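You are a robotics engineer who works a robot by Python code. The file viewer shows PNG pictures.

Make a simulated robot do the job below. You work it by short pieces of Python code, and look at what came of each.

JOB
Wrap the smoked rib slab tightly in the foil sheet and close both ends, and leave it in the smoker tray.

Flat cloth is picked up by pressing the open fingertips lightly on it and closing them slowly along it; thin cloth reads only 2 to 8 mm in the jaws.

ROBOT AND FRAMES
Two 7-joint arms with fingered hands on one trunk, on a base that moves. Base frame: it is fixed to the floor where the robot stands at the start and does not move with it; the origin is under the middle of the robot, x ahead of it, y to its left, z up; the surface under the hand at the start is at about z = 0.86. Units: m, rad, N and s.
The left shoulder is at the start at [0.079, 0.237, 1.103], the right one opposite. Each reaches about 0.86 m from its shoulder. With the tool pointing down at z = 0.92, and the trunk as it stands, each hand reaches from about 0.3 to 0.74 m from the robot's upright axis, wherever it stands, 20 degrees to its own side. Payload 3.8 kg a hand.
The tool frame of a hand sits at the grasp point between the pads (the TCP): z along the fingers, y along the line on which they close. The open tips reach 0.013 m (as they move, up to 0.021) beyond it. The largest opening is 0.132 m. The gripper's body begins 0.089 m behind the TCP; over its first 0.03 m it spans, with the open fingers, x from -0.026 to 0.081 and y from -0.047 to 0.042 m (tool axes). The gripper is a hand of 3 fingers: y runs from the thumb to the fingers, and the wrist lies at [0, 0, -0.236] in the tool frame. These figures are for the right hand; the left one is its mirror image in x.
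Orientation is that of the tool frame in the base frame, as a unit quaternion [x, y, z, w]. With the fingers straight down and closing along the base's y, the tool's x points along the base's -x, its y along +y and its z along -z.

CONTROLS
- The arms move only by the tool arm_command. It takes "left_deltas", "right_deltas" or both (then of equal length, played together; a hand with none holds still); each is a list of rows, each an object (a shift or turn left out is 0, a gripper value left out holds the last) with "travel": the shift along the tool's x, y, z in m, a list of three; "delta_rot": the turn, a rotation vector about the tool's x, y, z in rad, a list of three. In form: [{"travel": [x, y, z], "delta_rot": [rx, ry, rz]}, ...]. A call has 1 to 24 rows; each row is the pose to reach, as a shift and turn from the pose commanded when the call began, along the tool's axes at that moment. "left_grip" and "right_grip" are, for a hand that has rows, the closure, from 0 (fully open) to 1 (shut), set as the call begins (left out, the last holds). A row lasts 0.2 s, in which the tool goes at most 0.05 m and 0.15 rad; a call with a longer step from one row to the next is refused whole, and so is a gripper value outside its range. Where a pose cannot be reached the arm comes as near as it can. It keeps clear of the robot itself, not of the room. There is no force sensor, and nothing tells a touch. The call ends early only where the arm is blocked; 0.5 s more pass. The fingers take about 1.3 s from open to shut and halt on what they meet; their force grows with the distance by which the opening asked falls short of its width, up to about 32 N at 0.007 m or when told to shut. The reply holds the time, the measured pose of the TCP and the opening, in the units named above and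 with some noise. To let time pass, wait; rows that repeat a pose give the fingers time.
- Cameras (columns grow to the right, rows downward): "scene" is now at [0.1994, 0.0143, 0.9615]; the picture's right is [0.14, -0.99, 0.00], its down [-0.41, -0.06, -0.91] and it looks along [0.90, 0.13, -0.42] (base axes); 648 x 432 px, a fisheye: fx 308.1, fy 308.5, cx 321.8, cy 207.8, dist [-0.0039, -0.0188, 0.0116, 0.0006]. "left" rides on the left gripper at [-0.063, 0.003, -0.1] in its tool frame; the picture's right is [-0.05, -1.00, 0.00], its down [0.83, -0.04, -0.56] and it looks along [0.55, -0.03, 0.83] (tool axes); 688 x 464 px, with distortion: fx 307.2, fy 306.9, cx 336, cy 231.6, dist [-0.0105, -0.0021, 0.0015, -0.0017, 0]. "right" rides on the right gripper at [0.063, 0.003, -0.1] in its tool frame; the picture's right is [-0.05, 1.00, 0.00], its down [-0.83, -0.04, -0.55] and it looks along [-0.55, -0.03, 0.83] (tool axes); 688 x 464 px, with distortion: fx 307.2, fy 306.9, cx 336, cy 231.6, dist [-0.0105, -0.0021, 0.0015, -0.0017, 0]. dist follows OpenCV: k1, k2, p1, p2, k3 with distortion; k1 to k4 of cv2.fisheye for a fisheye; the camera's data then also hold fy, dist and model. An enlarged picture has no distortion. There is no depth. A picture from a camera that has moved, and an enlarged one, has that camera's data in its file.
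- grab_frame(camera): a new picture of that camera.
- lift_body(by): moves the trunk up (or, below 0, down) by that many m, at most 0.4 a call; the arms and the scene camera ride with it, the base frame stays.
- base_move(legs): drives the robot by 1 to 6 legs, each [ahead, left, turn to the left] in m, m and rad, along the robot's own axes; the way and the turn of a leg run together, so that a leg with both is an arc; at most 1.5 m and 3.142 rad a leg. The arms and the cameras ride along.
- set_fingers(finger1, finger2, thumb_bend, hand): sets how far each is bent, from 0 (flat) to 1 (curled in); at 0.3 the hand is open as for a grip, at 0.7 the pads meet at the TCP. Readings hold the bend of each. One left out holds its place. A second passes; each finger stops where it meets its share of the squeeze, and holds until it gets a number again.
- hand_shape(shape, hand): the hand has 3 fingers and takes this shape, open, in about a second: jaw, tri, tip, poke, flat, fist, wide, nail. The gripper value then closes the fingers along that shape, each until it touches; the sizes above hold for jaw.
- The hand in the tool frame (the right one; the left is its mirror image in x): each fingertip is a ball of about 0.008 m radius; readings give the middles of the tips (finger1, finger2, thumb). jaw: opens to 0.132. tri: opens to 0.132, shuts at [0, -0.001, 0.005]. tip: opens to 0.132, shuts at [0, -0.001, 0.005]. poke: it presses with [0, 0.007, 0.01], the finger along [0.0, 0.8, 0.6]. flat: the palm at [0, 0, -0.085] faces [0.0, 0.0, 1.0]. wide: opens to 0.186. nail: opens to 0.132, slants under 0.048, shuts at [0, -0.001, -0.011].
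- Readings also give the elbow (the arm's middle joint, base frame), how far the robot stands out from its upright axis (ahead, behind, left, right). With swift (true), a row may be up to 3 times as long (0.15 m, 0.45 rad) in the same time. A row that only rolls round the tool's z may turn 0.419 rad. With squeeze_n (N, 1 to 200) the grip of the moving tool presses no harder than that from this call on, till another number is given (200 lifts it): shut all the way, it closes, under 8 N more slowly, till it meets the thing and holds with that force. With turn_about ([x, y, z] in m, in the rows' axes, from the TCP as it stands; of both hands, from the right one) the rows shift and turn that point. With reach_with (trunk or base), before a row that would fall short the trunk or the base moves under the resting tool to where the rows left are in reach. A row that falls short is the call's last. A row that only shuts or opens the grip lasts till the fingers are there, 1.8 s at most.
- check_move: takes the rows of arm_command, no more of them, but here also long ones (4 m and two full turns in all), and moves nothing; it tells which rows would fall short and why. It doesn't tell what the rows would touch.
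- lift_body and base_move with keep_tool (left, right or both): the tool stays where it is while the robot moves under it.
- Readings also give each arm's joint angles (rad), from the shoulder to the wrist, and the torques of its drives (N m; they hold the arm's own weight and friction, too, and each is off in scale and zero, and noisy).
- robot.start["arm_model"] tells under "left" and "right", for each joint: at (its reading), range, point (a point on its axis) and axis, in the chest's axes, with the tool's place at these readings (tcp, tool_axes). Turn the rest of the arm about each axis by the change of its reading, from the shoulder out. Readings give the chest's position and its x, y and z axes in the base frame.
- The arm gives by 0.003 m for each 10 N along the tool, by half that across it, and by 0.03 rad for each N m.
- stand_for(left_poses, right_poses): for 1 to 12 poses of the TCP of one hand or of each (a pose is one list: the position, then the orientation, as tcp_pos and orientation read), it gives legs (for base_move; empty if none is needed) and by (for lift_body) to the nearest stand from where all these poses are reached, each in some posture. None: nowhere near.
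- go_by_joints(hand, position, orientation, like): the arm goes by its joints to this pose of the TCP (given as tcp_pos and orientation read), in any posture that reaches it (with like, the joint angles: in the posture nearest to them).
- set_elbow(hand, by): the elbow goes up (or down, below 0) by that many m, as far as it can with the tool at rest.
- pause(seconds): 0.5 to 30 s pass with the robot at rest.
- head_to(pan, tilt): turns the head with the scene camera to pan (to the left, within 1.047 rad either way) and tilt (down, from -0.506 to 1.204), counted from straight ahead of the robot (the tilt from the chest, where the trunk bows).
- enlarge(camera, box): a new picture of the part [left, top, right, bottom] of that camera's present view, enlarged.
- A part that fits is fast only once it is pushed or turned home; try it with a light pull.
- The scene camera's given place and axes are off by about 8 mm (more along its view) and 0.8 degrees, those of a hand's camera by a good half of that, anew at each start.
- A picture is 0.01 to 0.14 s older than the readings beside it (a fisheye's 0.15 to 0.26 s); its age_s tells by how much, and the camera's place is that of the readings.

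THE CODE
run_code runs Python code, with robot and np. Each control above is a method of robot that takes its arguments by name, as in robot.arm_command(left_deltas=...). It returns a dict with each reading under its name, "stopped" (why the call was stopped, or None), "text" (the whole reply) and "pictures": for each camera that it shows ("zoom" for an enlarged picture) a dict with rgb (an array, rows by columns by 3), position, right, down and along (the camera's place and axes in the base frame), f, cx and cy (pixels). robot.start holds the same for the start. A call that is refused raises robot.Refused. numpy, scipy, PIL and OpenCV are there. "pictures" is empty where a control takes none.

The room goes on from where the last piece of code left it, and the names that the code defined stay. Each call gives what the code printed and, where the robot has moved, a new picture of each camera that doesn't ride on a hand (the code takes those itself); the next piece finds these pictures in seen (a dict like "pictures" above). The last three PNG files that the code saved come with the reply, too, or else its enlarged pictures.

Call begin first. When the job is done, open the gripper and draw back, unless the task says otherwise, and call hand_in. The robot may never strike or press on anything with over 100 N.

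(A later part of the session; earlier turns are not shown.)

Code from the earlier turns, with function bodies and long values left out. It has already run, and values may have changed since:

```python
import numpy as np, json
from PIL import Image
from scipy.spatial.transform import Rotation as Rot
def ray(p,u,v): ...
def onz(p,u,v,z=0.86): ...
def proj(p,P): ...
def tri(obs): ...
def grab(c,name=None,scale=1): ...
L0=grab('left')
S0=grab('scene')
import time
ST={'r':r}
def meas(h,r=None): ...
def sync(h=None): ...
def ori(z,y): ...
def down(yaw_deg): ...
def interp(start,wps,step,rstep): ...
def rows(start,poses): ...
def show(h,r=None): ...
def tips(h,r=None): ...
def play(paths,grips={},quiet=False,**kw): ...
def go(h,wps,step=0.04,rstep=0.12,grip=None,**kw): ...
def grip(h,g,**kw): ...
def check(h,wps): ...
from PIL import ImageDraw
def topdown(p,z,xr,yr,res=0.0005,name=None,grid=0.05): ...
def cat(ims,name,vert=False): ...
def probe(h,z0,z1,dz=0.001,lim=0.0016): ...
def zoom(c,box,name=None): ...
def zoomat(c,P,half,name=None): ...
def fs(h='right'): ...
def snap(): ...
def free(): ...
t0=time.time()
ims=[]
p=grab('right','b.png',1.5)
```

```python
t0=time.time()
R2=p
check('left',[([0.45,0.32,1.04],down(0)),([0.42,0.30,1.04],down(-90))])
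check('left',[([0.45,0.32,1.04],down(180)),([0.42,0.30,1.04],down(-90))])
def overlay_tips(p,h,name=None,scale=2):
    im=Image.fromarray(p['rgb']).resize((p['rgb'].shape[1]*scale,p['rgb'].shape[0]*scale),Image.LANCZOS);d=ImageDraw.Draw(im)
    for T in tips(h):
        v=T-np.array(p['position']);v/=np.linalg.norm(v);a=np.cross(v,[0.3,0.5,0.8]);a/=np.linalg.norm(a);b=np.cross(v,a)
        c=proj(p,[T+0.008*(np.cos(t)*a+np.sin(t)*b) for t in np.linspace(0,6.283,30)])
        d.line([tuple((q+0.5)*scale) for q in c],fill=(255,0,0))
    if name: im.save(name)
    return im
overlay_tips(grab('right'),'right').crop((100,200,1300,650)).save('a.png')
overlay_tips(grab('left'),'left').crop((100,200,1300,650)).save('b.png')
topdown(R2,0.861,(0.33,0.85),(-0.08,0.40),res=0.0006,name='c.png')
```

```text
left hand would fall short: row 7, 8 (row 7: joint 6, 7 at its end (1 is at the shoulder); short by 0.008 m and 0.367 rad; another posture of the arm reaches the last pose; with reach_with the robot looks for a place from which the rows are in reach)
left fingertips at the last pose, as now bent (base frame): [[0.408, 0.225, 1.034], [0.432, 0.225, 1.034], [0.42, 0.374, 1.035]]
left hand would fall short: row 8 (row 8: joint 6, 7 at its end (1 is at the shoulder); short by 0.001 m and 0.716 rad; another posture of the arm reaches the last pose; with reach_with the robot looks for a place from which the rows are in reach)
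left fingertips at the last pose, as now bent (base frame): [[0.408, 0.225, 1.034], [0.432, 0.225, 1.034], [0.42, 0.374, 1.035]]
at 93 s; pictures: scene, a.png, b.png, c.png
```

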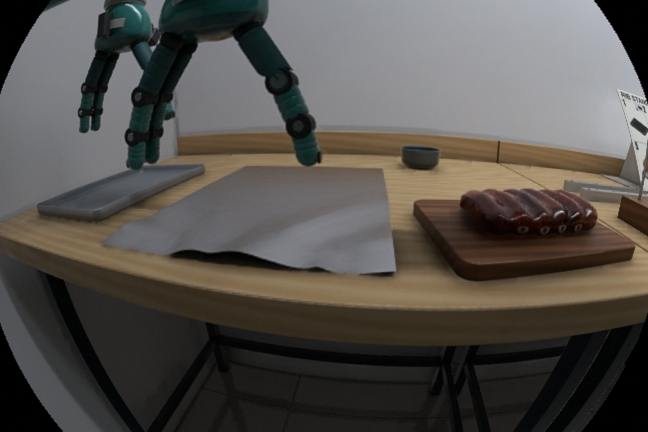

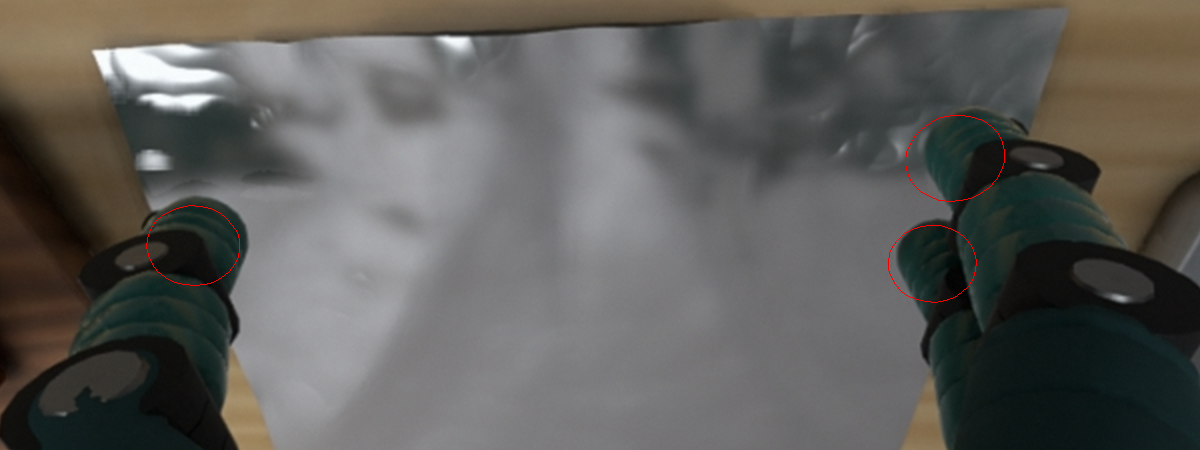

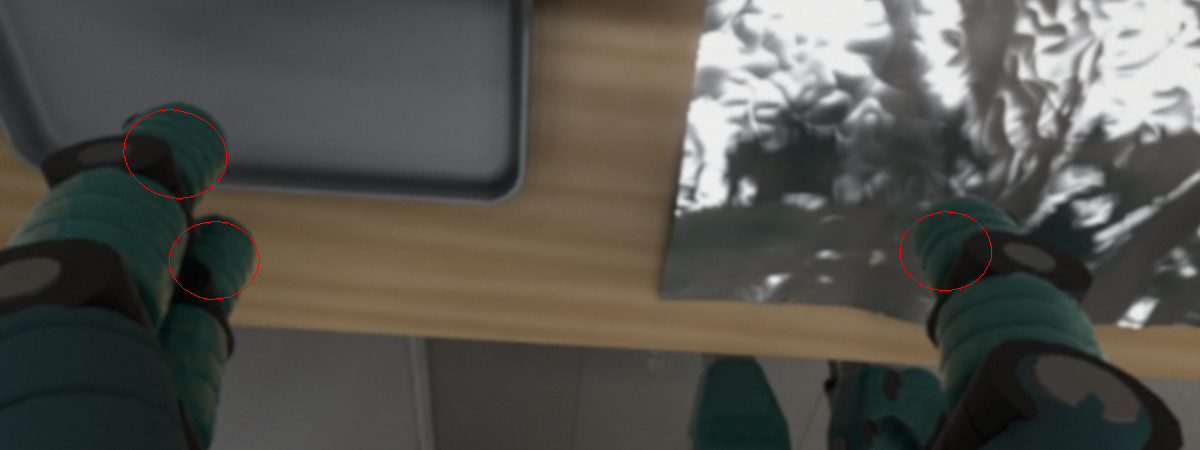

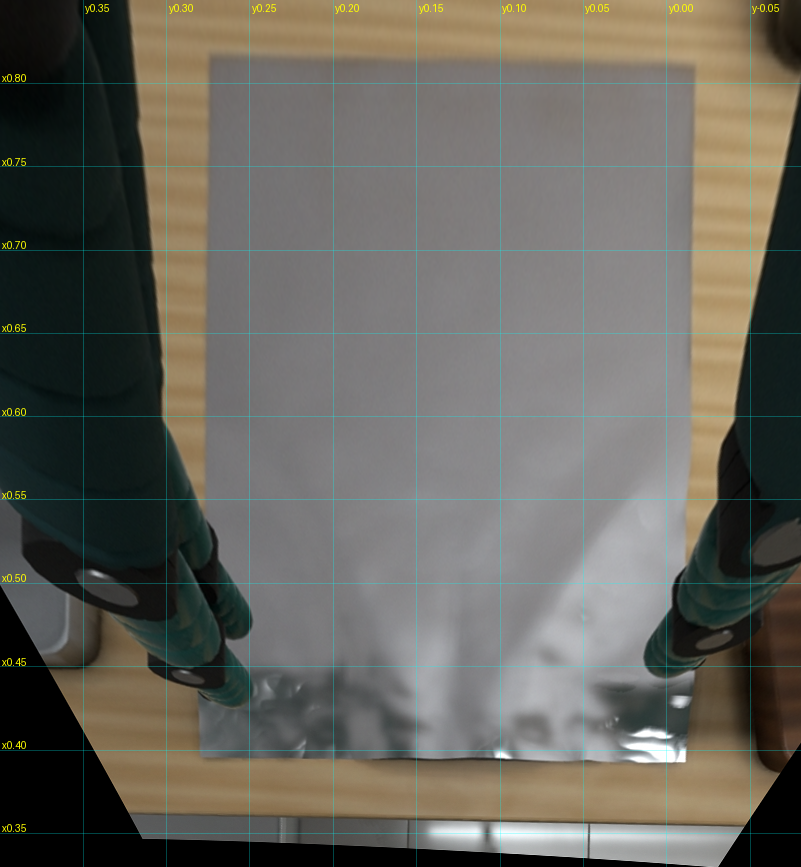

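```python
print('far-left corner',onz(S0,177,114),'wall/table',onz(S0,0,190), onz(S0,30,176))
print('tray',[onz(S0,*q,z=0.878) for q in [(36,173),(92,171),(203,122),(140,126)]])
print('L0 wall',onz(L0,0,200),onz(L0,20,235), 'floor/wall',onz(L0,262,275,0.0),onz(L0,275,460,0.0))
AM=robot.start['arm_model']
def fk(h,q,r=None):
    r=r or ST['r'];m=AM[h]
    C=np.array(r['chest axes']).T;c=np.array(r['chest position'])
    T=np.eye(4);pts=[]
    for i in range(7):
        a=np.array(m['axis'][i]);a/=np.linalg.norm(a);p=np.array(m['point'][i])
        pts.append(T[:3,:3]@p+T[:3,3])
        R=Rot.from_rotvec(a*(q[i]-m['at'][i])).as_matrix();M=np.eye(4);M[:3,:3]=R;M[:3,3]=p-R@p;T=T@M
    P=T[:3,:3]@np.array(m['tcp'])+T[:3,3];R=T[:3,:3]@np.array(m['tool_axes']).T
    return C@P+c,Rot.from_matrix(C@R),np.array(pts)@C.T+c
from scipy.optimize import least_squares
def ik(h,p,R,q0=None,w=0.003):
    q0=np.array(ST['r'][h+'_joint angles'] if q0 is None else q0,float);rg=np.array(AM[h]['range'])
    def f(q):
        P,Q,_=fk(h,q);return np.r_[P-p,0.3*(Q*R.inv()).as_rotvec(),w*(q-q0)]
    s=least_squares(f,np.clip(q0,rg[:,0]+0.031,rg[:,1]-0.031),bounds=(rg[:,0]+0.03,rg[:,1]-0.03))
    e=f(s.x);return s.x,np.linalg.norm(e[:3]),np.linalg.norm(e[3:6])/0.3,fk(h,s.x)[2]
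for h in ['left','right']:
    P,Q,pts=fk(h,ST['r'][h+'_joint angles']);print(h,P,meas(h)[0],pts[3],ST['r'][h+'_elbow'])
def tilt(h,deg,yaw=0):
    s=1 if h=='right' else -1      # positive: fingers point inward (toward the other hand)
    return Rot.from_euler('z',yaw,degrees=True)*Rot.from_euler('x',s*deg,degrees=True)*down(0)
print(tilt('right',45).as_matrix())
for h,pl in dict(right=[([0.33,-0.01,0.86],50),([0.54,-0.01,0.87],50),([0.54,0.14,0.91],20),([0.7,0.14,0.88],0)],left=[([0.33,0.28,0.86],50),([0.54,0.28,0.87],50),([0.54,0.12,0.91],20),([0.7,0.14,0.88],0)]).items():
    for pp,t in pl:
        q,e1,e2,pts=ik(h,np.array(pp),tilt(h,t));print(h,pp,t,q.round(2),'%.4f %.3f'%(e1,e2),'elb',pts[3],'wr',pts[5])
```

```text
far-left corner [1.1122 0.6467 0.86  ] wall/table [0.413  0.5964 0.86  ] [0.4797 0.5827 0.86  ]
tray [array([0.4428, 0.4823, 0.878 ]), array([0.4458, 0.3304, 0.878 ]), array([0.7608, 0.3393, 0.878 ]), array([0.7756, 0.5287, 0.878 ])]
L0 wall [0.4334 0.5977 0.86  ] [0.3976 0.5989 0.86  ] floor/wall [-0.4202  0.6188  0.    ] [-2.5173  0.6791  0.    ]
left [0.5051 0.3181 0.9873] [0.5054 0.3186 0.9871] [0.28   0.4898 1.1272] [0.2802, 0.4874, 1.126]
right [0.4159 0.1311 0.9487] [0.4143 0.1317 0.9498] [ 0.3937 -0.1662  1.161 ] [0.3939, -0.1667, 1.1595]
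[[ 0.      1.      0.    ]
 [ 0.7071  0.      0.7071]
 [ 0.7071  0.     -0.7071]]
right [0.33, -0.01, 0.86] 50 [ 0.88  0.95 -0.59  2.42  1.34 -1.08  1.31] 0.0001 0.000 elb [ 0.2363 -0.4592  0.9185] wr [ 0.3301 -0.191   1.0119]
right [0.54, -0.01, 0.87] 50 [ 1.49  0.98 -1.05  1.62  1.99 -0.89  0.71] 0.0000 0.000 elb [ 0.3419 -0.4147  1.0335] wr [ 0.54   -0.191   1.0219]
right [0.54, 0.14, 0.91] 20 [ 1.98  0.43 -1.23  1.2   1.69 -1.31  1.18] 0.0000 0.000 elb [ 0.4038 -0.2064  1.1132] wr [0.54   0.0591 1.132 ]
right [0.7, 0.14, 0.88] 0 [ 2.12 -0.01 -1.41  0.19  1.69 -1.4   0.64] 0.0622 0.161 elb [ 0.3583 -0.0665  1.1117] wr [0.6142 0.0882 1.113 ]
left [0.33, 0.28, 0.86] 50 [ 0.33  0.72  0.55  2.12 -1.35  1.91 -2.58] 0.0001 0.000 elb [0.0796 0.459  0.8488] wr [0.3302 0.4609 1.012 ]
left [0.54, 0.28, 0.87] 50 [ 0.96  1.06 -0.18  1.34 -1.23  1.6  -2.86] 0.0001 0.000 elb [0.247  0.4823 0.9666] wr [0.5401 0.4609 1.022 ]
left [0.54, 0.12, 0.91] 20 [ 1.52  0.98 -0.76  1.66 -1.53  1.58 -2.18] 0.0000 0.000 elb [0.3464 0.4133 1.05  ] wr [0.54   0.2007 1.1321]
left [0.7, 0.14, 0.88] 0 [ 1.97  0.39 -1.1   0.27 -1.76  1.6  -2.85] 0.0023 0.006 elb [0.4028 0.197  1.1099] wr [0.6964 0.1405 1.1163]
at 93 s; pictures: none, as the robot has not moved
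```

```python
t0=time.time()
go('left',([0.50,0.36,1.04],down(0)))
go('right',[([0.50,0.131,0.92],down(89.2)),([0.50,0.131,0.879],None)])
go('right',[([0.50,0.131,0.8712],None)],step=0.004)
go('right',[([0.43,0.135,0.8712],None)],step=0.012)
go('right',[([0.43,0.135,0.90],None),([0.36,0.11,1.02],down(90))])
p=grab('right')
topdown(p,0.861,(0.28,0.80),(-0.08,0.40),res=0.0006,name='c.png')
print(time.time()-t0)
```

```text
left t 96.1 p [0.499  0.3583 1.0387] err [-0.001  -0.0017 -0.0013] rerr 0.005 w 0.132 bend [0.3, 0.3, 0.3] elb [0.2557, 0.4991, 1.1735] stop None
right t 97.6 p [0.4999 0.1321 0.8805] err [-0.0001  0.0011  0.0015] rerr 0.006 w 0.1315 bend [0.29, 0.3, 0.29] elb [0.387, -0.147, 1.1227] stop None
right t 98.5 p [0.5006 0.1321 0.8731] err [0.0006 0.0011 0.0019] rerr 0.003 w 0.1315 bend [0.29, 0.3, 0.29] elb [0.392, -0.1478, 1.1196] stop None
right t 100.2 p [0.4298 0.1347 0.8732] err [-0.0002 -0.0003  0.002 ] rerr 0.003 w 0.1318 bend [0.3, 0.3, 0.29] elb [0.3911, -0.1628, 1.1168] stop None
right t 101.8 p [0.3605 0.1093 1.0218] err [ 0.0005 -0.0007  0.0018] rerr 0.004 w 0.1318 bend [0.3, 0.3, 0.3] elb [0.3867, -0.1781, 1.2073] stop None
76.52608180046082
at 102 s; pictures: scene, c.png
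```

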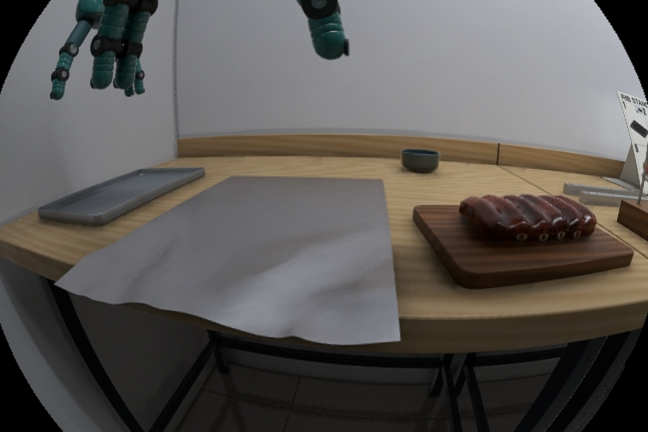

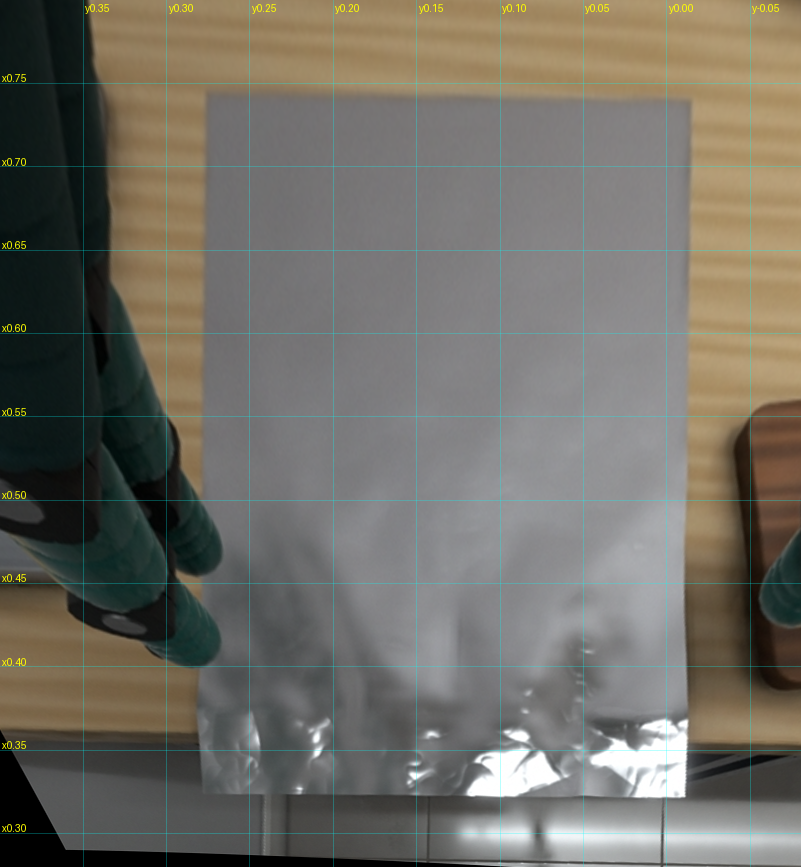

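```python
t0=time.time()
go('right',[([0.45,-0.10,1.02],down(40)),([0.474,-0.163,0.96],down(7))])
R3=grab('right','b.png')
topdown(R3,0.893,(0.37,0.58),(-0.30,-0.02),res=0.0004,name='c.png')
print(time.time()-t0)
```

```text
right t 104.8 p [ 0.4739 -0.163   0.9606] err [-0.0001  0.      0.0006] rerr 0.002 w 0.1318 bend [0.3, 0.3, 0.3] elb [0.3323, -0.4257, 1.1774] stop None
9.764961957931519
at 105 s; pictures: scene, b.png, c.png
```

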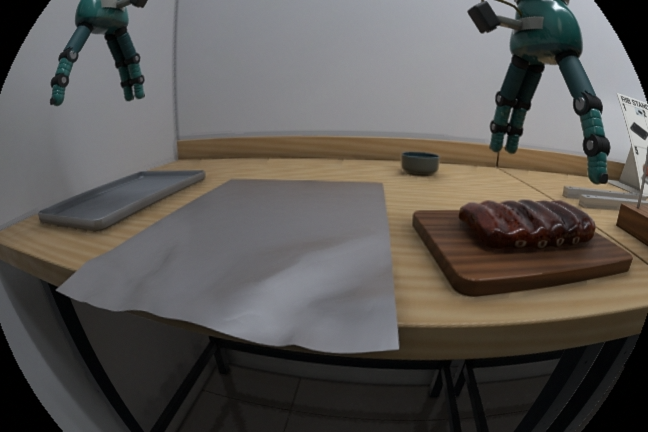

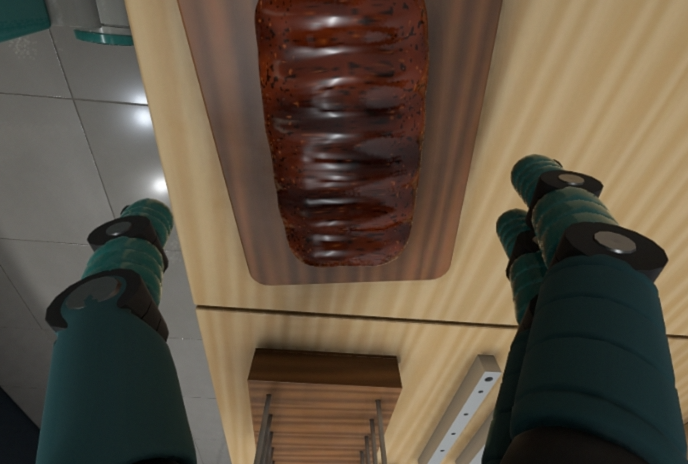

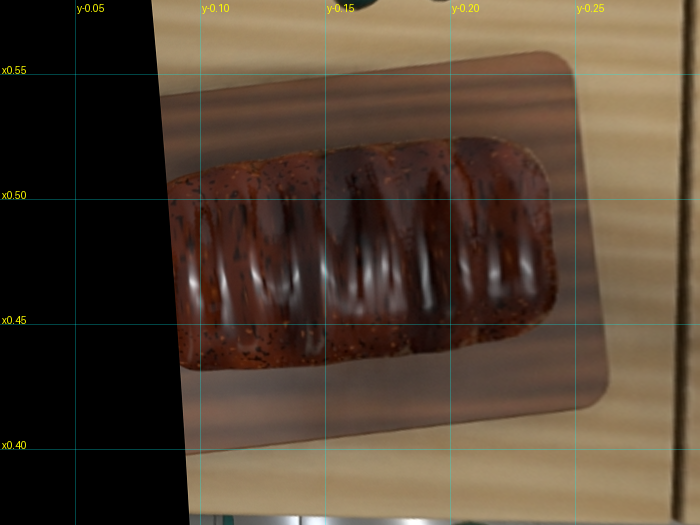

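```python
t0=time.time()
go('right',[([0.477,-0.161,0.915],down(6.5))],grip=0.1)
go('right',[([0.477,-0.161,0.8925],None)],step=0.012)
grip('right',0.7,squeeze_n=16);fs()
ims=[zoomat('scene',[0.477,-0.16,0.91],80)['rgb']]
go('right',[([0.477,-0.161,0.93],None)],step=0.012);fs()
ims.append(zoomat('scene',[0.477,-0.16,0.91],80)['rgb'])
cat(ims,'a.png')
p=grab('right','b.png')
print(time.time()-t0)
```

```text
right t 105.7 p [ 0.4752 -0.1604  0.9161] err [-0.0018  0.0006  0.0011] rerr 0.000 w 0.121 bend [0.36, 0.36, 0.33] elb [0.3336, -0.4267, 1.1557] stop None
right t 106.5 p [ 0.4781 -0.1618  0.8944] err [ 0.0011 -0.0008  0.0019] rerr 0.000 w 0.1187 bend [0.34, 0.34, 0.34] elb [0.3367, -0.4253, 1.1461] stop None
right t 108.1 p [ 0.4783 -0.162   0.8942] err [ 0.0013 -0.001   0.0017] rerr 0.002 w 0.0754 bend [0.48, 0.48, 0.46] elb [0.3358, -0.4264, 1.1439] stop None
jaw 0.0754 [0.48, 0.48, 0.46] [[0.0125, 0.0443, 0.0049], [-0.0125, 0.0436, 0.0054], [0.0001, -0.0507, 0.0042]] None
right t 109.4 p [ 0.4783 -0.1612  0.9314] err [ 0.0013 -0.0002  0.0014] rerr 0.002 w 0.0744 bend [0.48, 0.48, 0.46] elb [0.3354, -0.4274, 1.1655] stop None
jaw 0.0744 [0.48, 0.48, 0.46] [[0.0125, 0.0443, 0.0049], [-0.0125, 0.0436, 0.0054], [0.0001, -0.0507, 0.0042]] None
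21.605732917785645
at 109 s; pictures: scene, a.png, b.png
```

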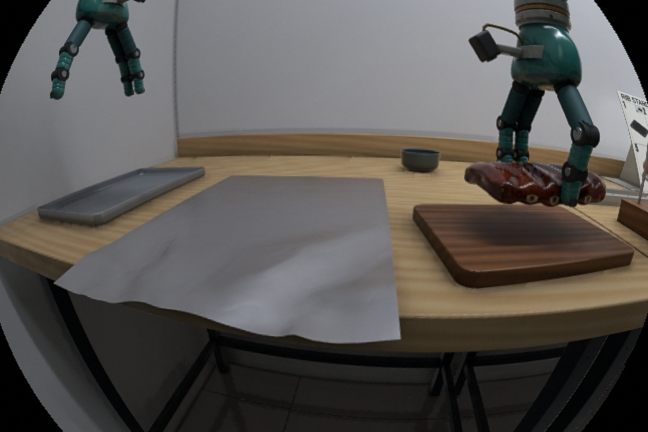

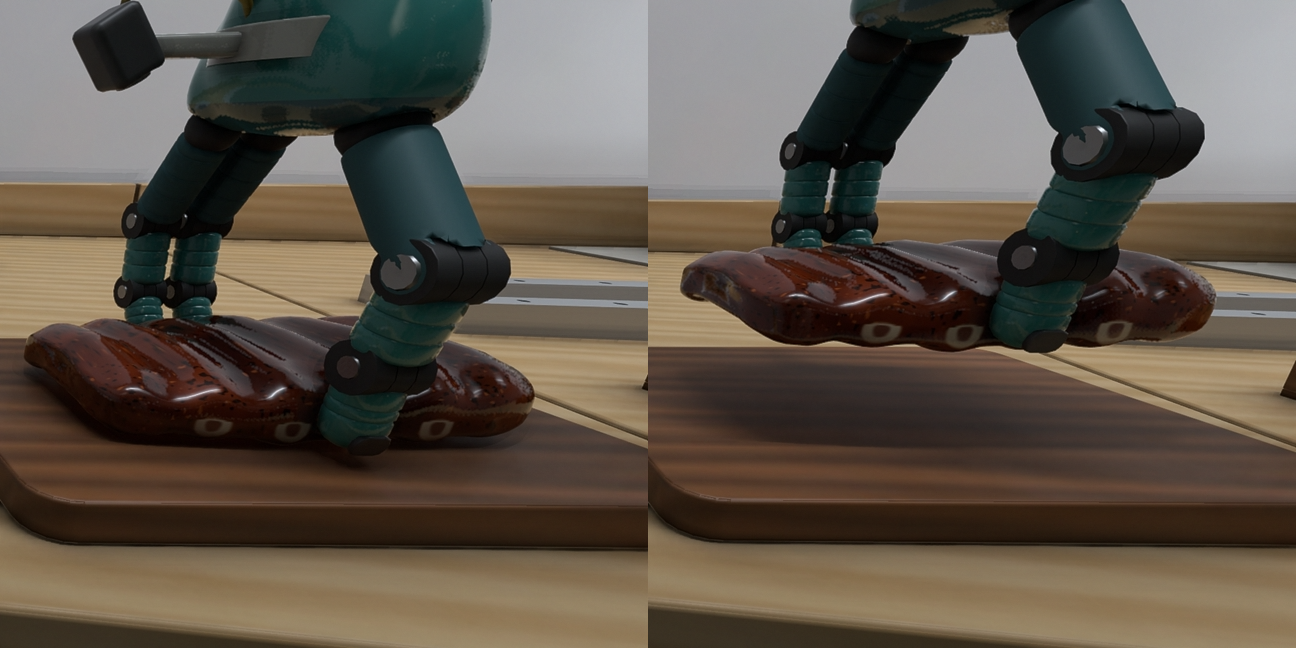

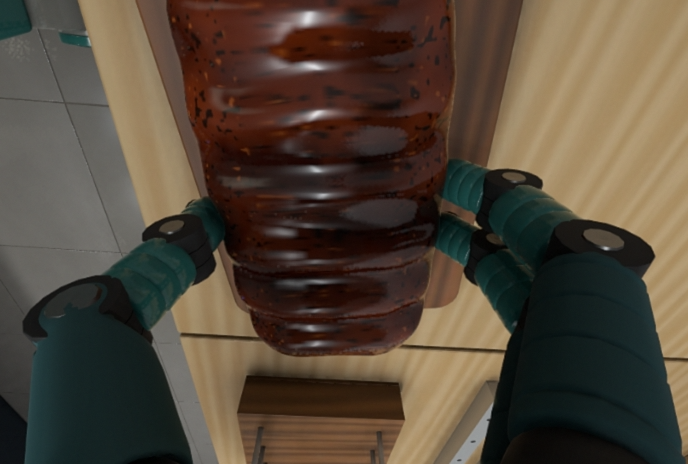

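```python
t0=time.time()
go('right',[([0.49,-0.10,0.95],down(30)),([0.532,0.136,0.94],down(89.5))],step=0.025,rstep=0.1)
go('right',[([0.532,0.136,0.890],None)],step=0.015);fs()
p=grab('right','b.png')
zoomat('scene',[0.5,0.133,0.89],90,'a.png')
topdown(p,0.888,(0.40,0.70),(0.0,0.27),res=0.0005,name='c.png')
print(time.time()-t0)
```

```text
right t 113.2 p [0.5323 0.1384 0.9401] err [0.0003 0.0024 0.0001] rerr 0.004 w 0.0744 bend [0.48, 0.48, 0.46] elb [0.3761, -0.1168, 1.155] stop None
right t 114.3 p [0.5312 0.1371 0.8896] err [-0.0008  0.0011 -0.0004] rerr 0.005 w 0.0744 bend [0.48, 0.48, 0.46] elb [0.3819, -0.1195, 1.1254] stop None
jaw 0.0744 [0.48, 0.48, 0.46] [[0.0125, 0.0443, 0.0049], [-0.0125, 0.0436, 0.0054], [0.0001, -0.0507, 0.0042]] None
17.627108097076416
at 114 s; pictures: scene, b.png, a.png, c.png
```

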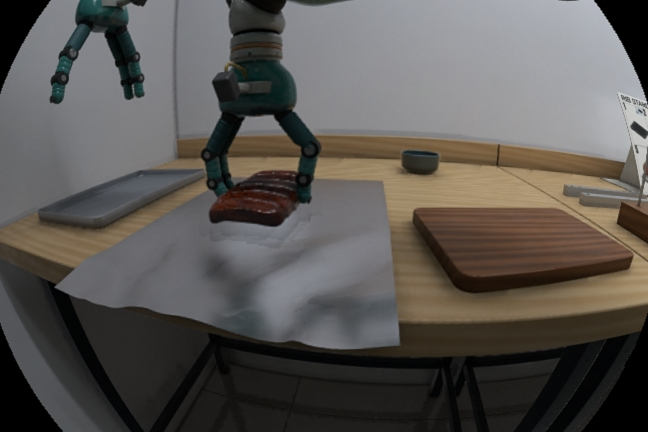

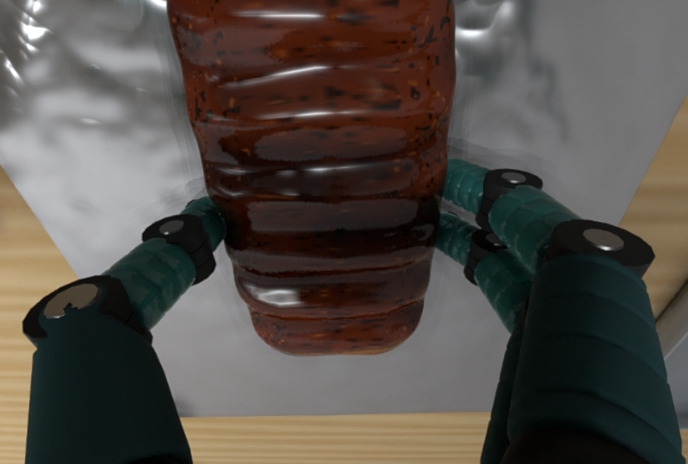

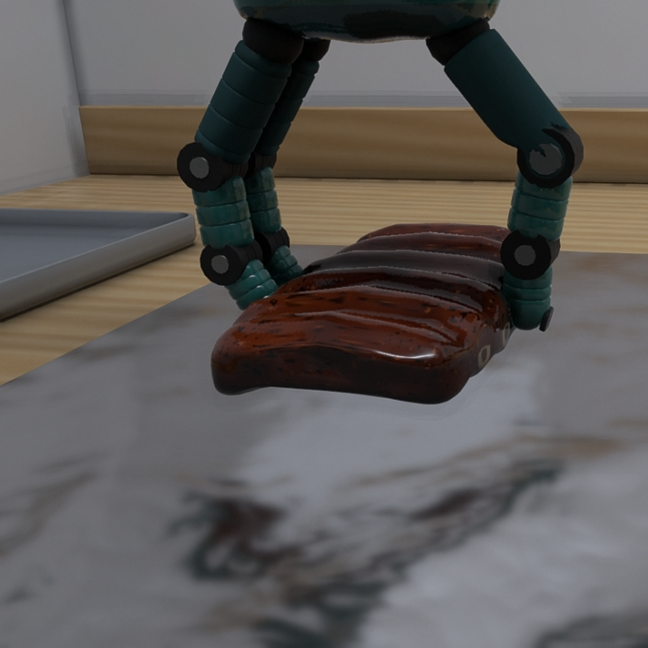

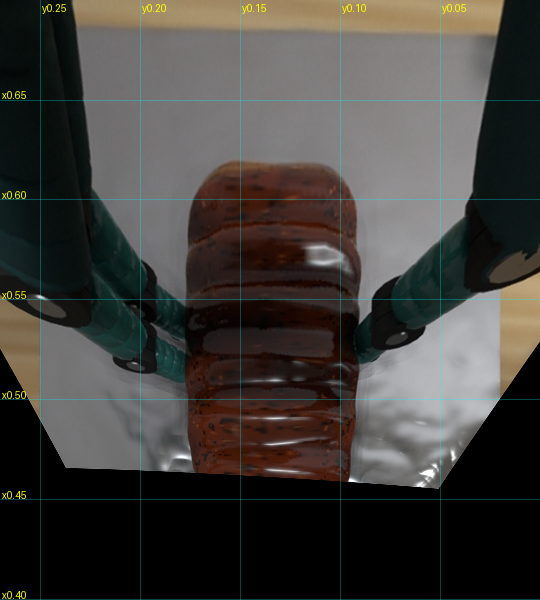

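```python
t0=time.time()
go('right',[([0.532,0.1355,0.882],None)],step=0.004)
probe('right',0.880,0.877,0.0015)
grip('right',0.1);fs()
go('right',[([0.532,0.1355,0.93],None),([0.42,0.12,1.0],down(90))],step=0.03)
p=grab('right')
topdown(p,0.861,(0.28,0.80),(-0.08,0.40),res=0.0007,name='b.png')
topdown(p,0.878,(0.40,0.70),(0.0,0.27),res=0.0005,name='c.png')
print(time.time()-t0)
```

```text
right t 115.2 p [0.5323 0.1358 0.8818] err [ 0.0003  0.0003 -0.0002] rerr 0.005 w 0.0744 bend [0.48, 0.48, 0.46] elb [0.3799, -0.1217, 1.1224] stop None
0.8800 e 0.0011 tipz [0.876  0.8756 0.8771] [0.48, 0.48, 0.46] [15.74, 7.76, 5.99, -0.43, 0.07, -0.03, -0.08]
0.8785 e 0.0004 tipz [0.8738 0.8734 0.8749] [0.48, 0.48, 0.46] [15.32, 7.82, 5.56, -0.34, 0.03, -0.05, -0.03]
0.8770 e 0.0022 tipz [0.8742 0.8737 0.8751] [0.48, 0.48, 0.46] [14.72, 7.88, 5.48, 0.03, 0.0, -0.08, -0.1]
right t 118.0 p [0.5331 0.1358 0.8782] err [0.0011 0.0003 0.0012] rerr 0.005 w 0.1169 bend [0.34, 0.34, 0.35] elb [0.38, -0.1243, 1.1184] stop None
jaw 0.1169 [0.34, 0.34, 0.35] [[0.0123, 0.0675, 0.0044], [-0.0127, 0.0666, 0.0052], [-0.0001, -0.0689, 0.0037]] None
right t 119.9 p [0.4208 0.1181 1.0014] err [ 0.0008 -0.0019  0.0014] rerr 0.003 w 0.1169 bend [0.34, 0.34, 0.35] elb [0.3868, -0.1729, 1.1898] stop None
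40.64082741737366
at 120 s; pictures: scene, b.png, c.png
```

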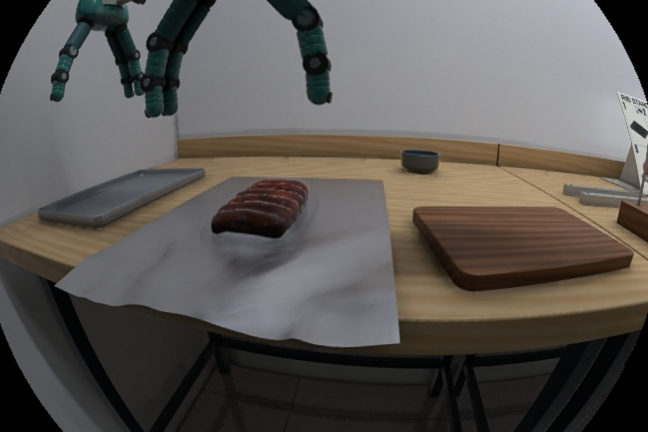

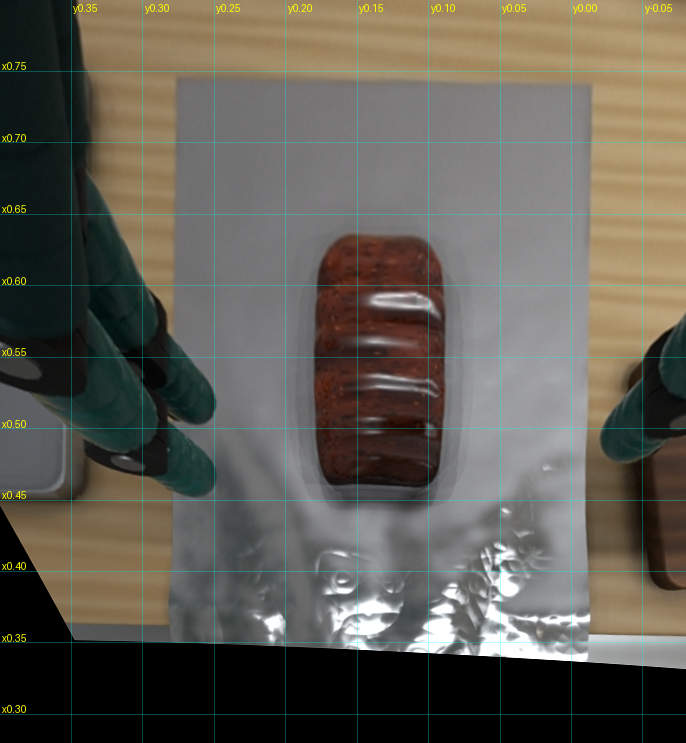

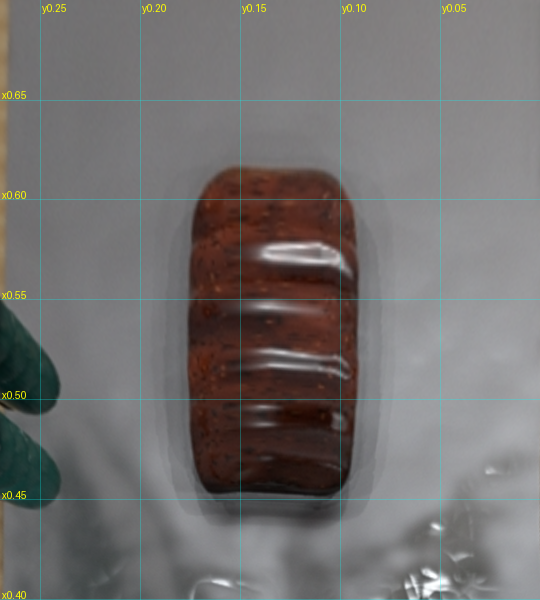

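```python
def Rx(d): return Rot.from_euler('x',d,degrees=True)
def Ry(d): return Rot.from_euler('y',d,degrees=True)
def Rz(d): return Rot.from_euler('z',d,degrees=True)
def at(tip,R,off): return (np.array(tip,float)-R.apply(off),R)
OF=np.array([0,0.034,0.005]);OT=np.array([0,-0.0346,0.0035])
Ra=Rx(40)*down(-90);Rb=Rx(50)*down(90)
check('right',[([0.42,-0.02,1.0],Rx(20)*down(0)),at([0.34,-0.045,0.94],Ra,OF),at([0.326,-0.045,0.846],Ra,OF),at([0.326,0.012,0.846],Ra,OF),at([0.326,0.012,0.873],Ra,OF),at([0.53,0.012,0.873],Ra,OF)])
check('right',[at([0.34,-0.045,0.94],Rb,OT),at([0.337,-0.045,0.846],Rb,OT),at([0.337,0.012,0.846],Rb,OT),at([0.337,0.012,0.873],Rb,OT),at([0.53,0.012,0.873],Rb,OT)])
print(ST['r']['right_joint angles'])
```

```text
every row is in reach
right fingertips at the last pose, as now bent (base frame): [[0.543, -0.013, 0.852], [0.519, -0.013, 0.852], [0.53, 0.091, 0.94]]
every row is in reach
right fingertips at the last pose, as now bent (base frame): [[0.519, 0.079, 0.95], [0.543, 0.079, 0.95], [0.531, -0.009, 0.847]]
[2.185, 0.38, -1.189, 1.438, 1.761, -1.714, -0.012]
at 120 s; pictures: scene
```

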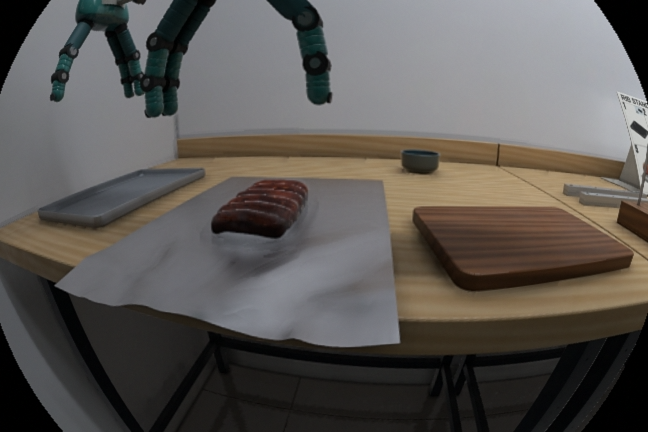

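```python
ST['r']=robot.head_to(pan=-0.85,tilt=0.1)
ST['r']=robot.pause(seconds=0.5)
SS=grab('scene','a.png',2)
ST['r']=robot.head_to(pan=0.25,tilt=0.3)
print(onz(R3,255,349,0.89),onz(R3,398,357,0.89),onz(R3,270,395,0.89),onz(R3,379,400,0.89))
```

```text
[ 0.413  -0.3462  0.89  ] [ 0.5437 -0.3491  0.89  ] [ 0.4227 -0.4231  0.89  ] [ 0.5374 -0.4251  0.89  ]
at 124 s; pictures: scene, a.png
```

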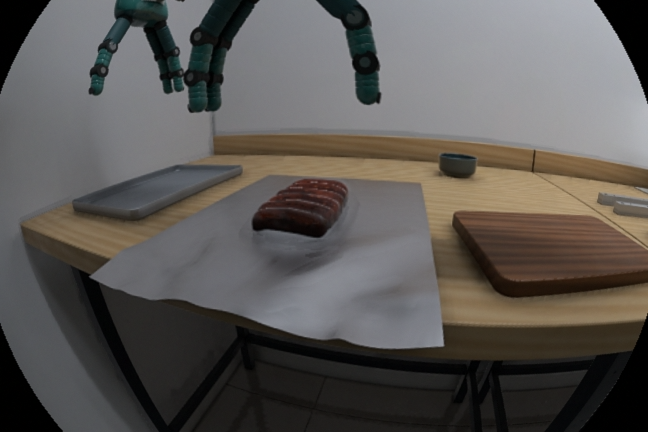

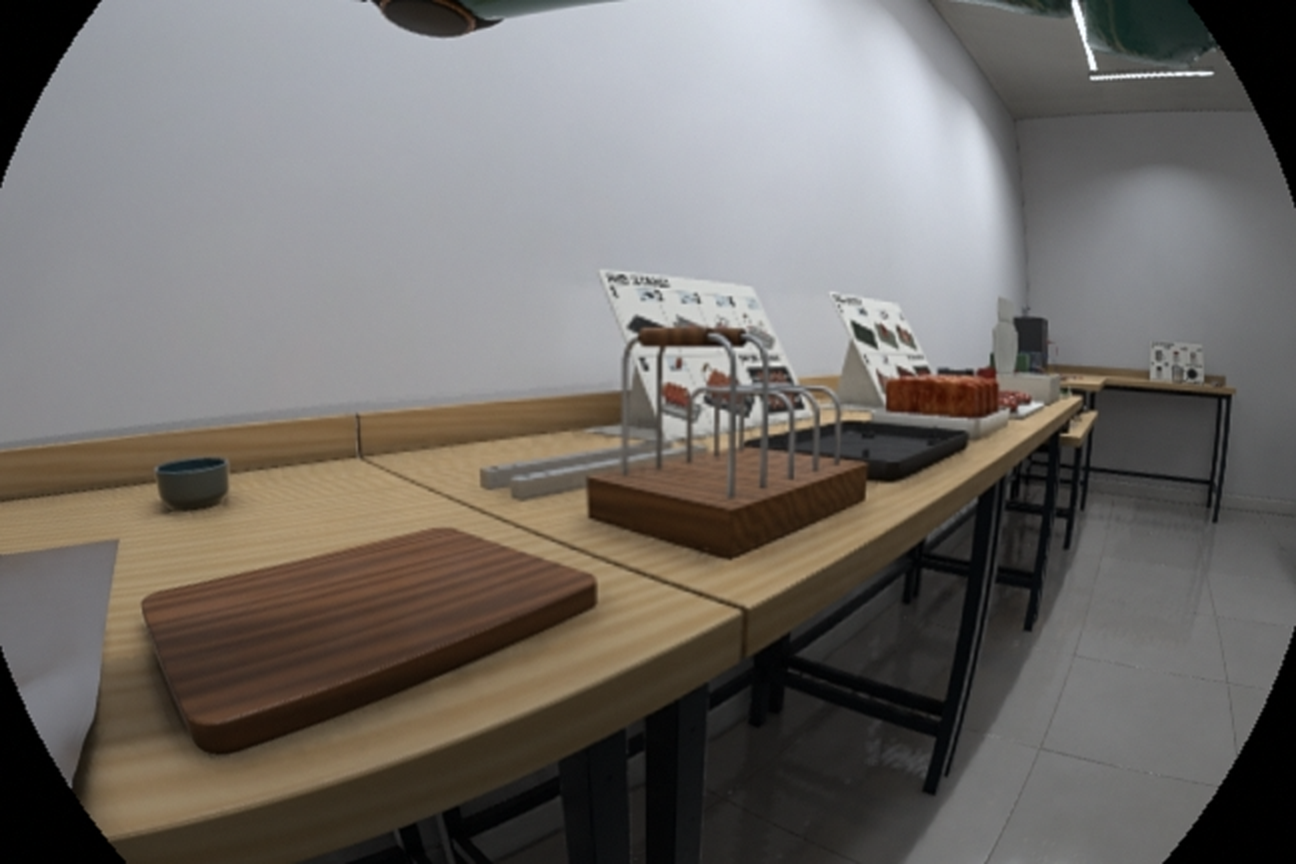

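```python
f1=onz(SS,731/2,497/2,0.895);f2=onz(SS,626/2,473/2,0.895)
o,d=ray(SS,712/2,328/2);top=o+d*np.linalg.norm((f1-o)[:2])/np.linalg.norm(d[:2])
print(f1,f2,top)
OBS=np.array([[x,y,z] for x in np.linspace(f1[0]-0.005,f2[0],4) for y in (f1[1]+0.01,f1[1]-0.05) for z in np.linspace(0.9,top[2],5)])
def clear(h,q=None):
    q=ST['r'][h+'_joint angles'] if q is None else q
    P,Q,pts=fk(h,q);ch=[pts[1],pts[3],pts[5],P-Q.apply([0,0,0.1])]
    S=np.concatenate([np.linspace(a,b,12) for a,b in zip(ch[:-1],ch[1:])])
    if h=='right': return round(float(np.min(np.linalg.norm(S[:,None]-OBS[None],axis=2))),3)
    return round(float(0.60-S[:,1].max()),3)
t0=time.time()
go('right',[([0.42,-0.02,1.0],Rx(20)*down(0))],grip=0.6);print(clear('right'))
go('right',[at([0.34,-0.05,0.94],Ra,OF)]);print(clear('right'));fs()
go('right',[at([0.326,-0.045,0.88],Ra,OF)]);print(clear('right'));print(tips('right'))
p=grab('right','b.png')
print(time.time()-t0)
```

```text
[ 0.4378 -0.4417  0.895 ] [ 0.5633 -0.4534  0.895 ] [ 0.4504 -0.4323  1.021 ]
right t 126.9 p [ 0.4208 -0.02    1.    ] err [ 0.0008 -0.      0.    ] rerr 0.004 w 0.0526 bend [0.54, 0.54, 0.54] elb [0.3601, -0.3887, 1.1685] stop None
0.171
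right t 130.4 p [ 0.3399 -0.0295  0.9669] err [-0.0001 -0.0023  0.0012] rerr 0.004 w 0.0526 bend [0.54, 0.54, 0.54] elb [0.2861, -0.4727, 1.1901] stop None
0.209
jaw 0.0526 [0.54, 0.54, 0.54] [[0.0122, 0.034, 0.0054], [-0.0125, 0.0348, 0.0049], [0.0002, -0.036, 0.0044]] None
right t 131.8 p [ 0.3256 -0.0233  0.9059] err [-0.0004 -0.0011  0.0002] rerr 0.002 w 0.0526 bend [0.54, 0.54, 0.54] elb [0.2996, -0.3511, 1.3261] stop None
0.273
[[ 0.3379 -0.0459  0.8799]
 [ 0.3132 -0.0468  0.8798]
 [ 0.3257  0.0071  0.9257]]
15.794225215911865
at 132 s; pictures: scene, b.png
```

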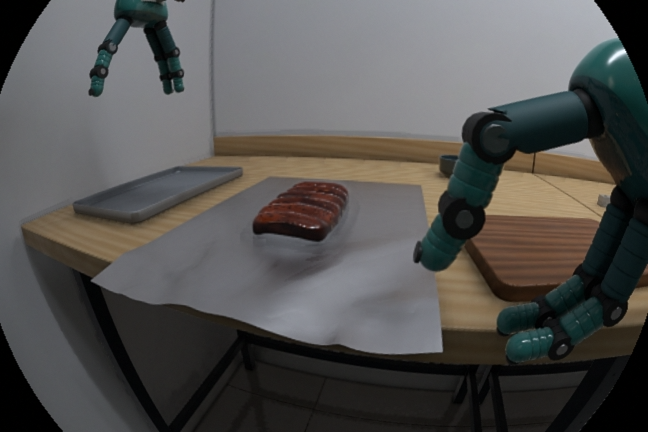

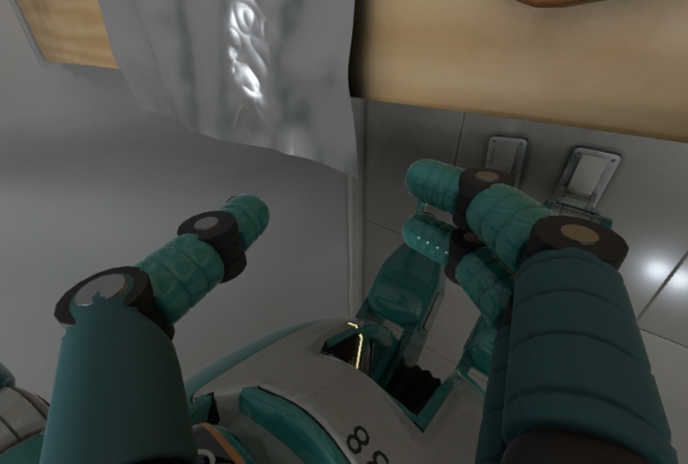

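```python
t0=time.time()
print(onz(p,352,97),onz(p,500,114),onz(p,357,178,0.862))
go('right',[at([0.324,-0.040,0.848],Ra,OF)],step=0.02)
go('right',[at([0.324,0.012,0.848],Ra,OF)],step=0.015)
ims=[grab('right')['rgb']]
go('right',[at([0.324,0.014,0.875],Ra,OF)],step=0.01);print(tips('right'))
ims.append(grab('right')['rgb']);cat(ims,'b.png')
print(time.time()-t0)
```

```text
[0.3598 0.0039 0.86  ] [ 0.3593 -0.0612  0.86  ] [0.3208 0.0003 0.862 ]
right t 132.7 p [ 0.3237 -0.0148  0.8735] err [-0.0003  0.0024 -0.0002] rerr 0.006 w 0.0526 bend [0.54, 0.54, 0.54] elb [0.3219, -0.3113, 1.3185] stop None
right t 133.9 p [0.3243 0.0346 0.8745] err [ 0.0003 -0.0002  0.0008] rerr 0.004 w 0.0526 bend [0.54, 0.54, 0.54] elb [0.3368, -0.2666, 1.3152] stop None
right t 134.9 p [0.3247 0.0377 0.9022] err [0.0007 0.0009 0.0015] rerr 0.005 w 0.0526 bend [0.54, 0.54, 0.54] elb [0.3202, -0.285, 1.3311] stop None
[[0.337  0.0151 0.8763]
 [0.3123 0.0141 0.8761]
 [0.3248 0.0681 0.9219]]
22.614906549453735
at 135 s; pictures: scene, b.png
```

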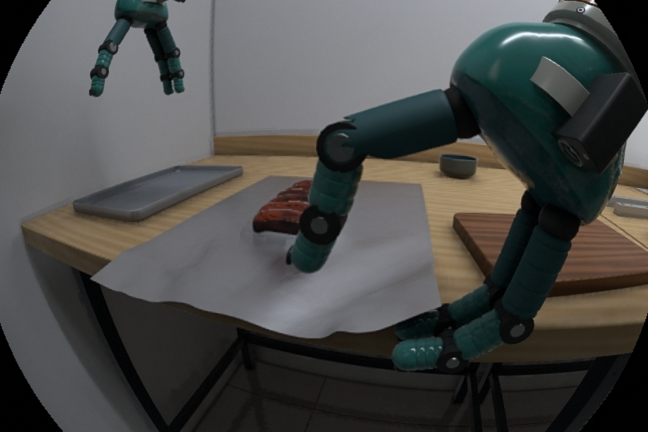

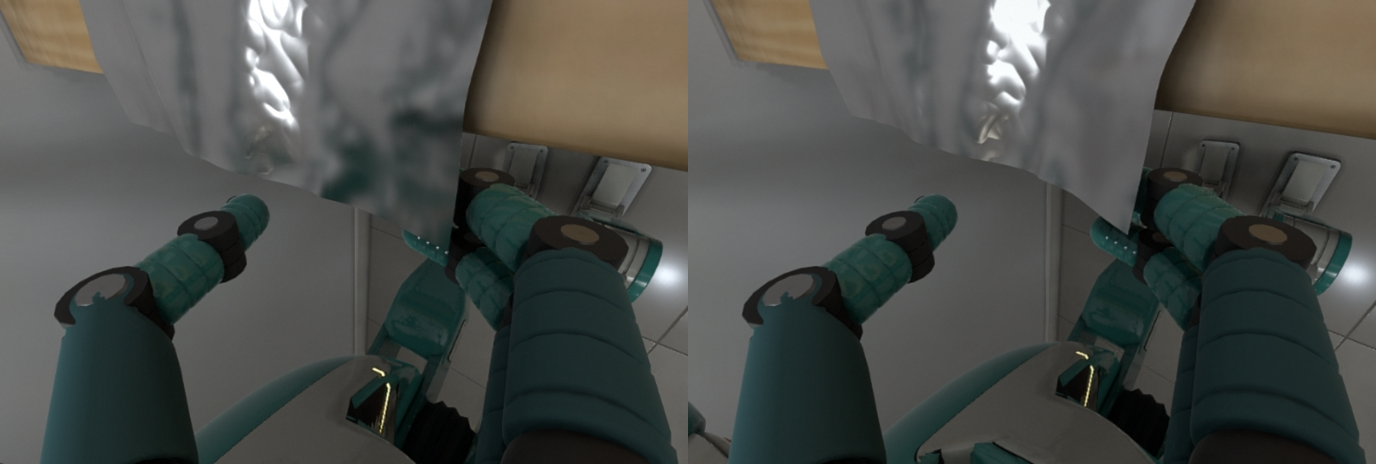

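```python
t0=time.time();ims=[]
go('right',[at([0.345,0.028,0.875],Ra,OF),at([0.42,0.028,0.875],Ra,OF)],step=0.015)
ims.append(zoomat('scene',[0.45,0.06,0.88],170)['rgb'])
go('right',[at([0.53,0.028,0.875],Ra,OF)],step=0.015);print(clear('right'))
ims.append(zoomat('scene',[0.45,0.06,0.88],170)['rgb']);cat(ims,'a.png')
p=grab('right','b.png')
print(time.time()-t0)
```

```text
right t 136.7 p [0.4221 0.0498 0.9015] err [ 0.0021 -0.001   0.0008] rerr 0.004 w 0.0526 bend [0.54, 0.54, 0.54] elb [0.3528, -0.3257, 1.2628] stop None
right t 138.8 p [0.5298 0.0509 0.9   ] err [-0.0002  0.0001 -0.0007] rerr 0.004 w 0.0526 bend [0.54, 0.54, 0.54] elb [0.3765, -0.3306, 1.1944] stop None
0.21
95.9926061630249
at 139 s; pictures: scene, a.png, b.png
```

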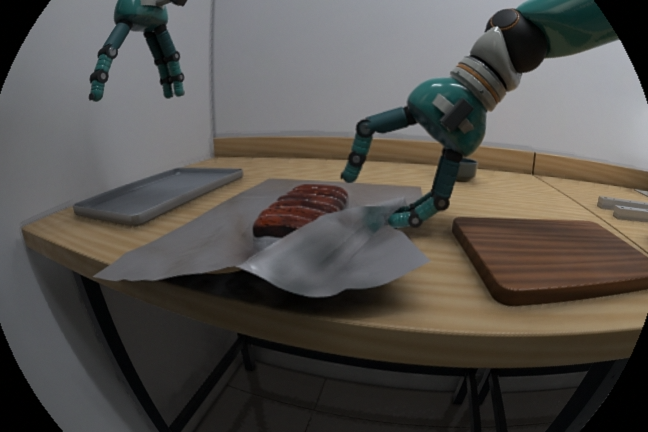

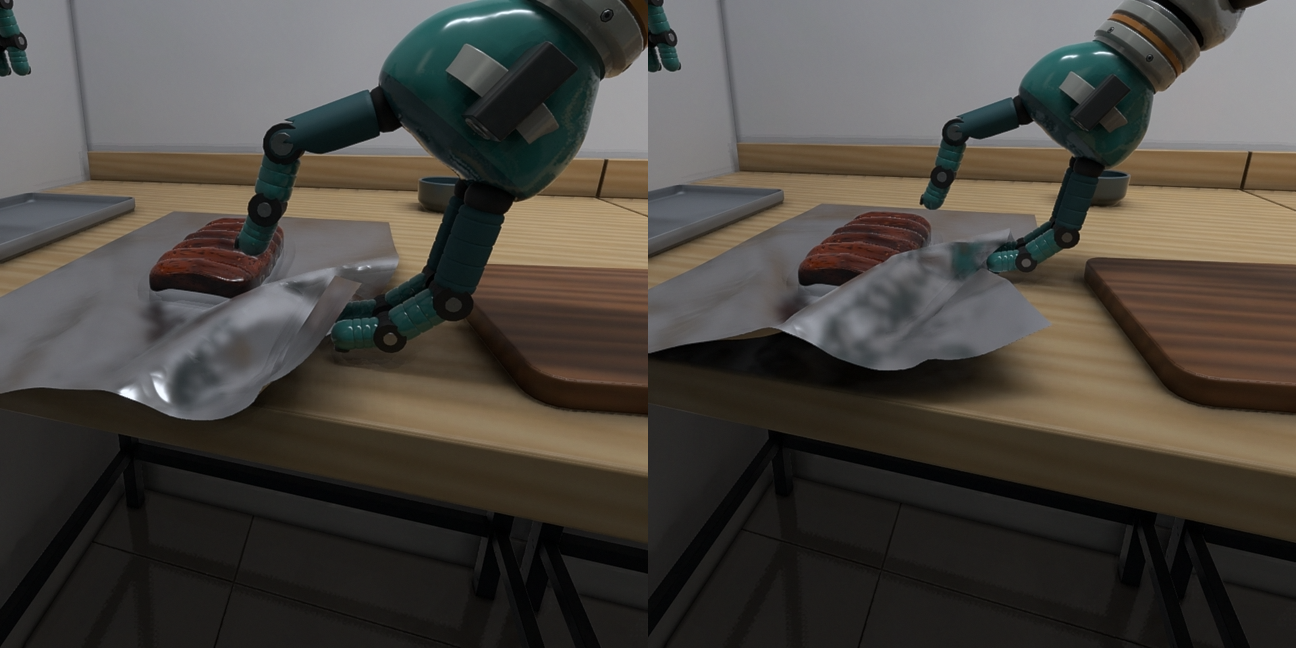

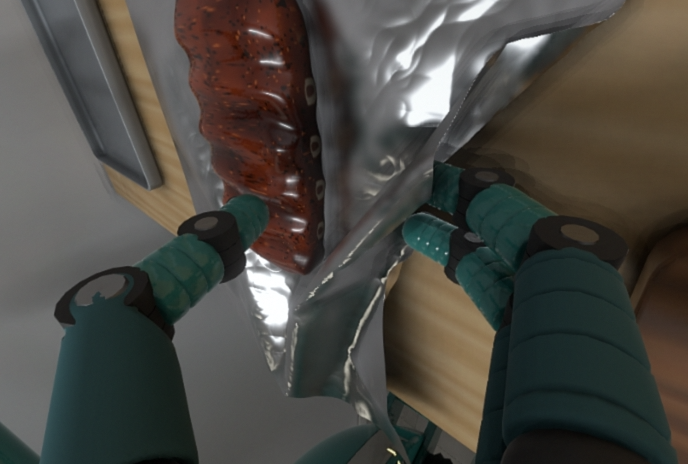

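```python
t0=time.time()
go('left',[([0.50,0.30,1.07],down(90)),([0.52,0.24,1.08],down(180))],rstep=0.3)
pl=grab('left','a.png',1.5)
topdown(pl,0.862,(0.28,0.82),(-0.10,0.40),res=0.0007,name='b.png')
print(time.time()-t0)
```

```text
Traceback (most recent call last):
  File "code33", line 3, in <module>
    go('left',[([0.50,0.30,1.07],down(90)),([0.52,0.24,1.08],down(180))],rstep=0.3)
    ~~^^^^^^^^^^^^^^^^^^^^^^^^^^^^^^^^^^^^^^^^^^^^^^^^^^^^^^^^^^^^^^^^^^^^^^^^^^^^^
  File "code4", line 56, in go
    return play({h:interp(CMD[h],wps,step,rstep)},{} if grip is None else {h:grip},**kw)
  File "code4", line 44, in play
    r=robot.arm_command(**a);ST['r']=r
Refused: row 1 steps farther than a row can; nothing moved
at 139 s; pictures: scene
```

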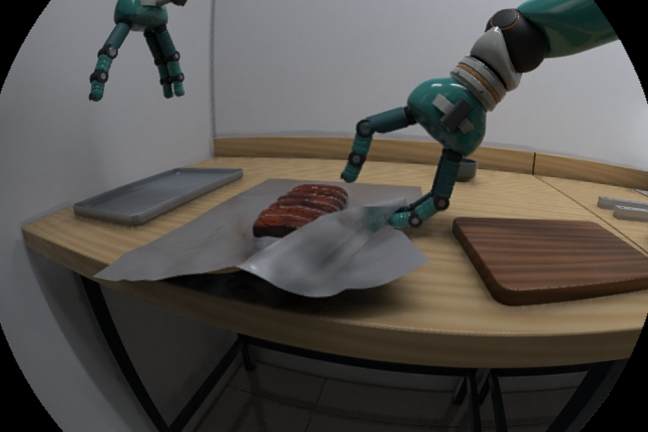

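```python
t0=time.time()
go('left',[([0.50,0.30,1.07],down(90)),([0.52,0.24,1.08],down(180))],rstep=0.145)
pl=grab('left','a.png',1.5)
topdown(pl,0.862,(0.28,0.82),(-0.10,0.40),res=0.0007,name='b.png')
print(time.time()-t0)
```

```text
left t 144.3 p [0.522  0.2384 1.0793] err [ 0.002  -0.0016 -0.0007] rerr 0.007 w 0.132 bend [0.3, 0.3, 0.3] elb [0.3123, 0.4326, 1.2219] stop None
88.79303908348083
at 144 s; pictures: scene, a.png, b.png
```

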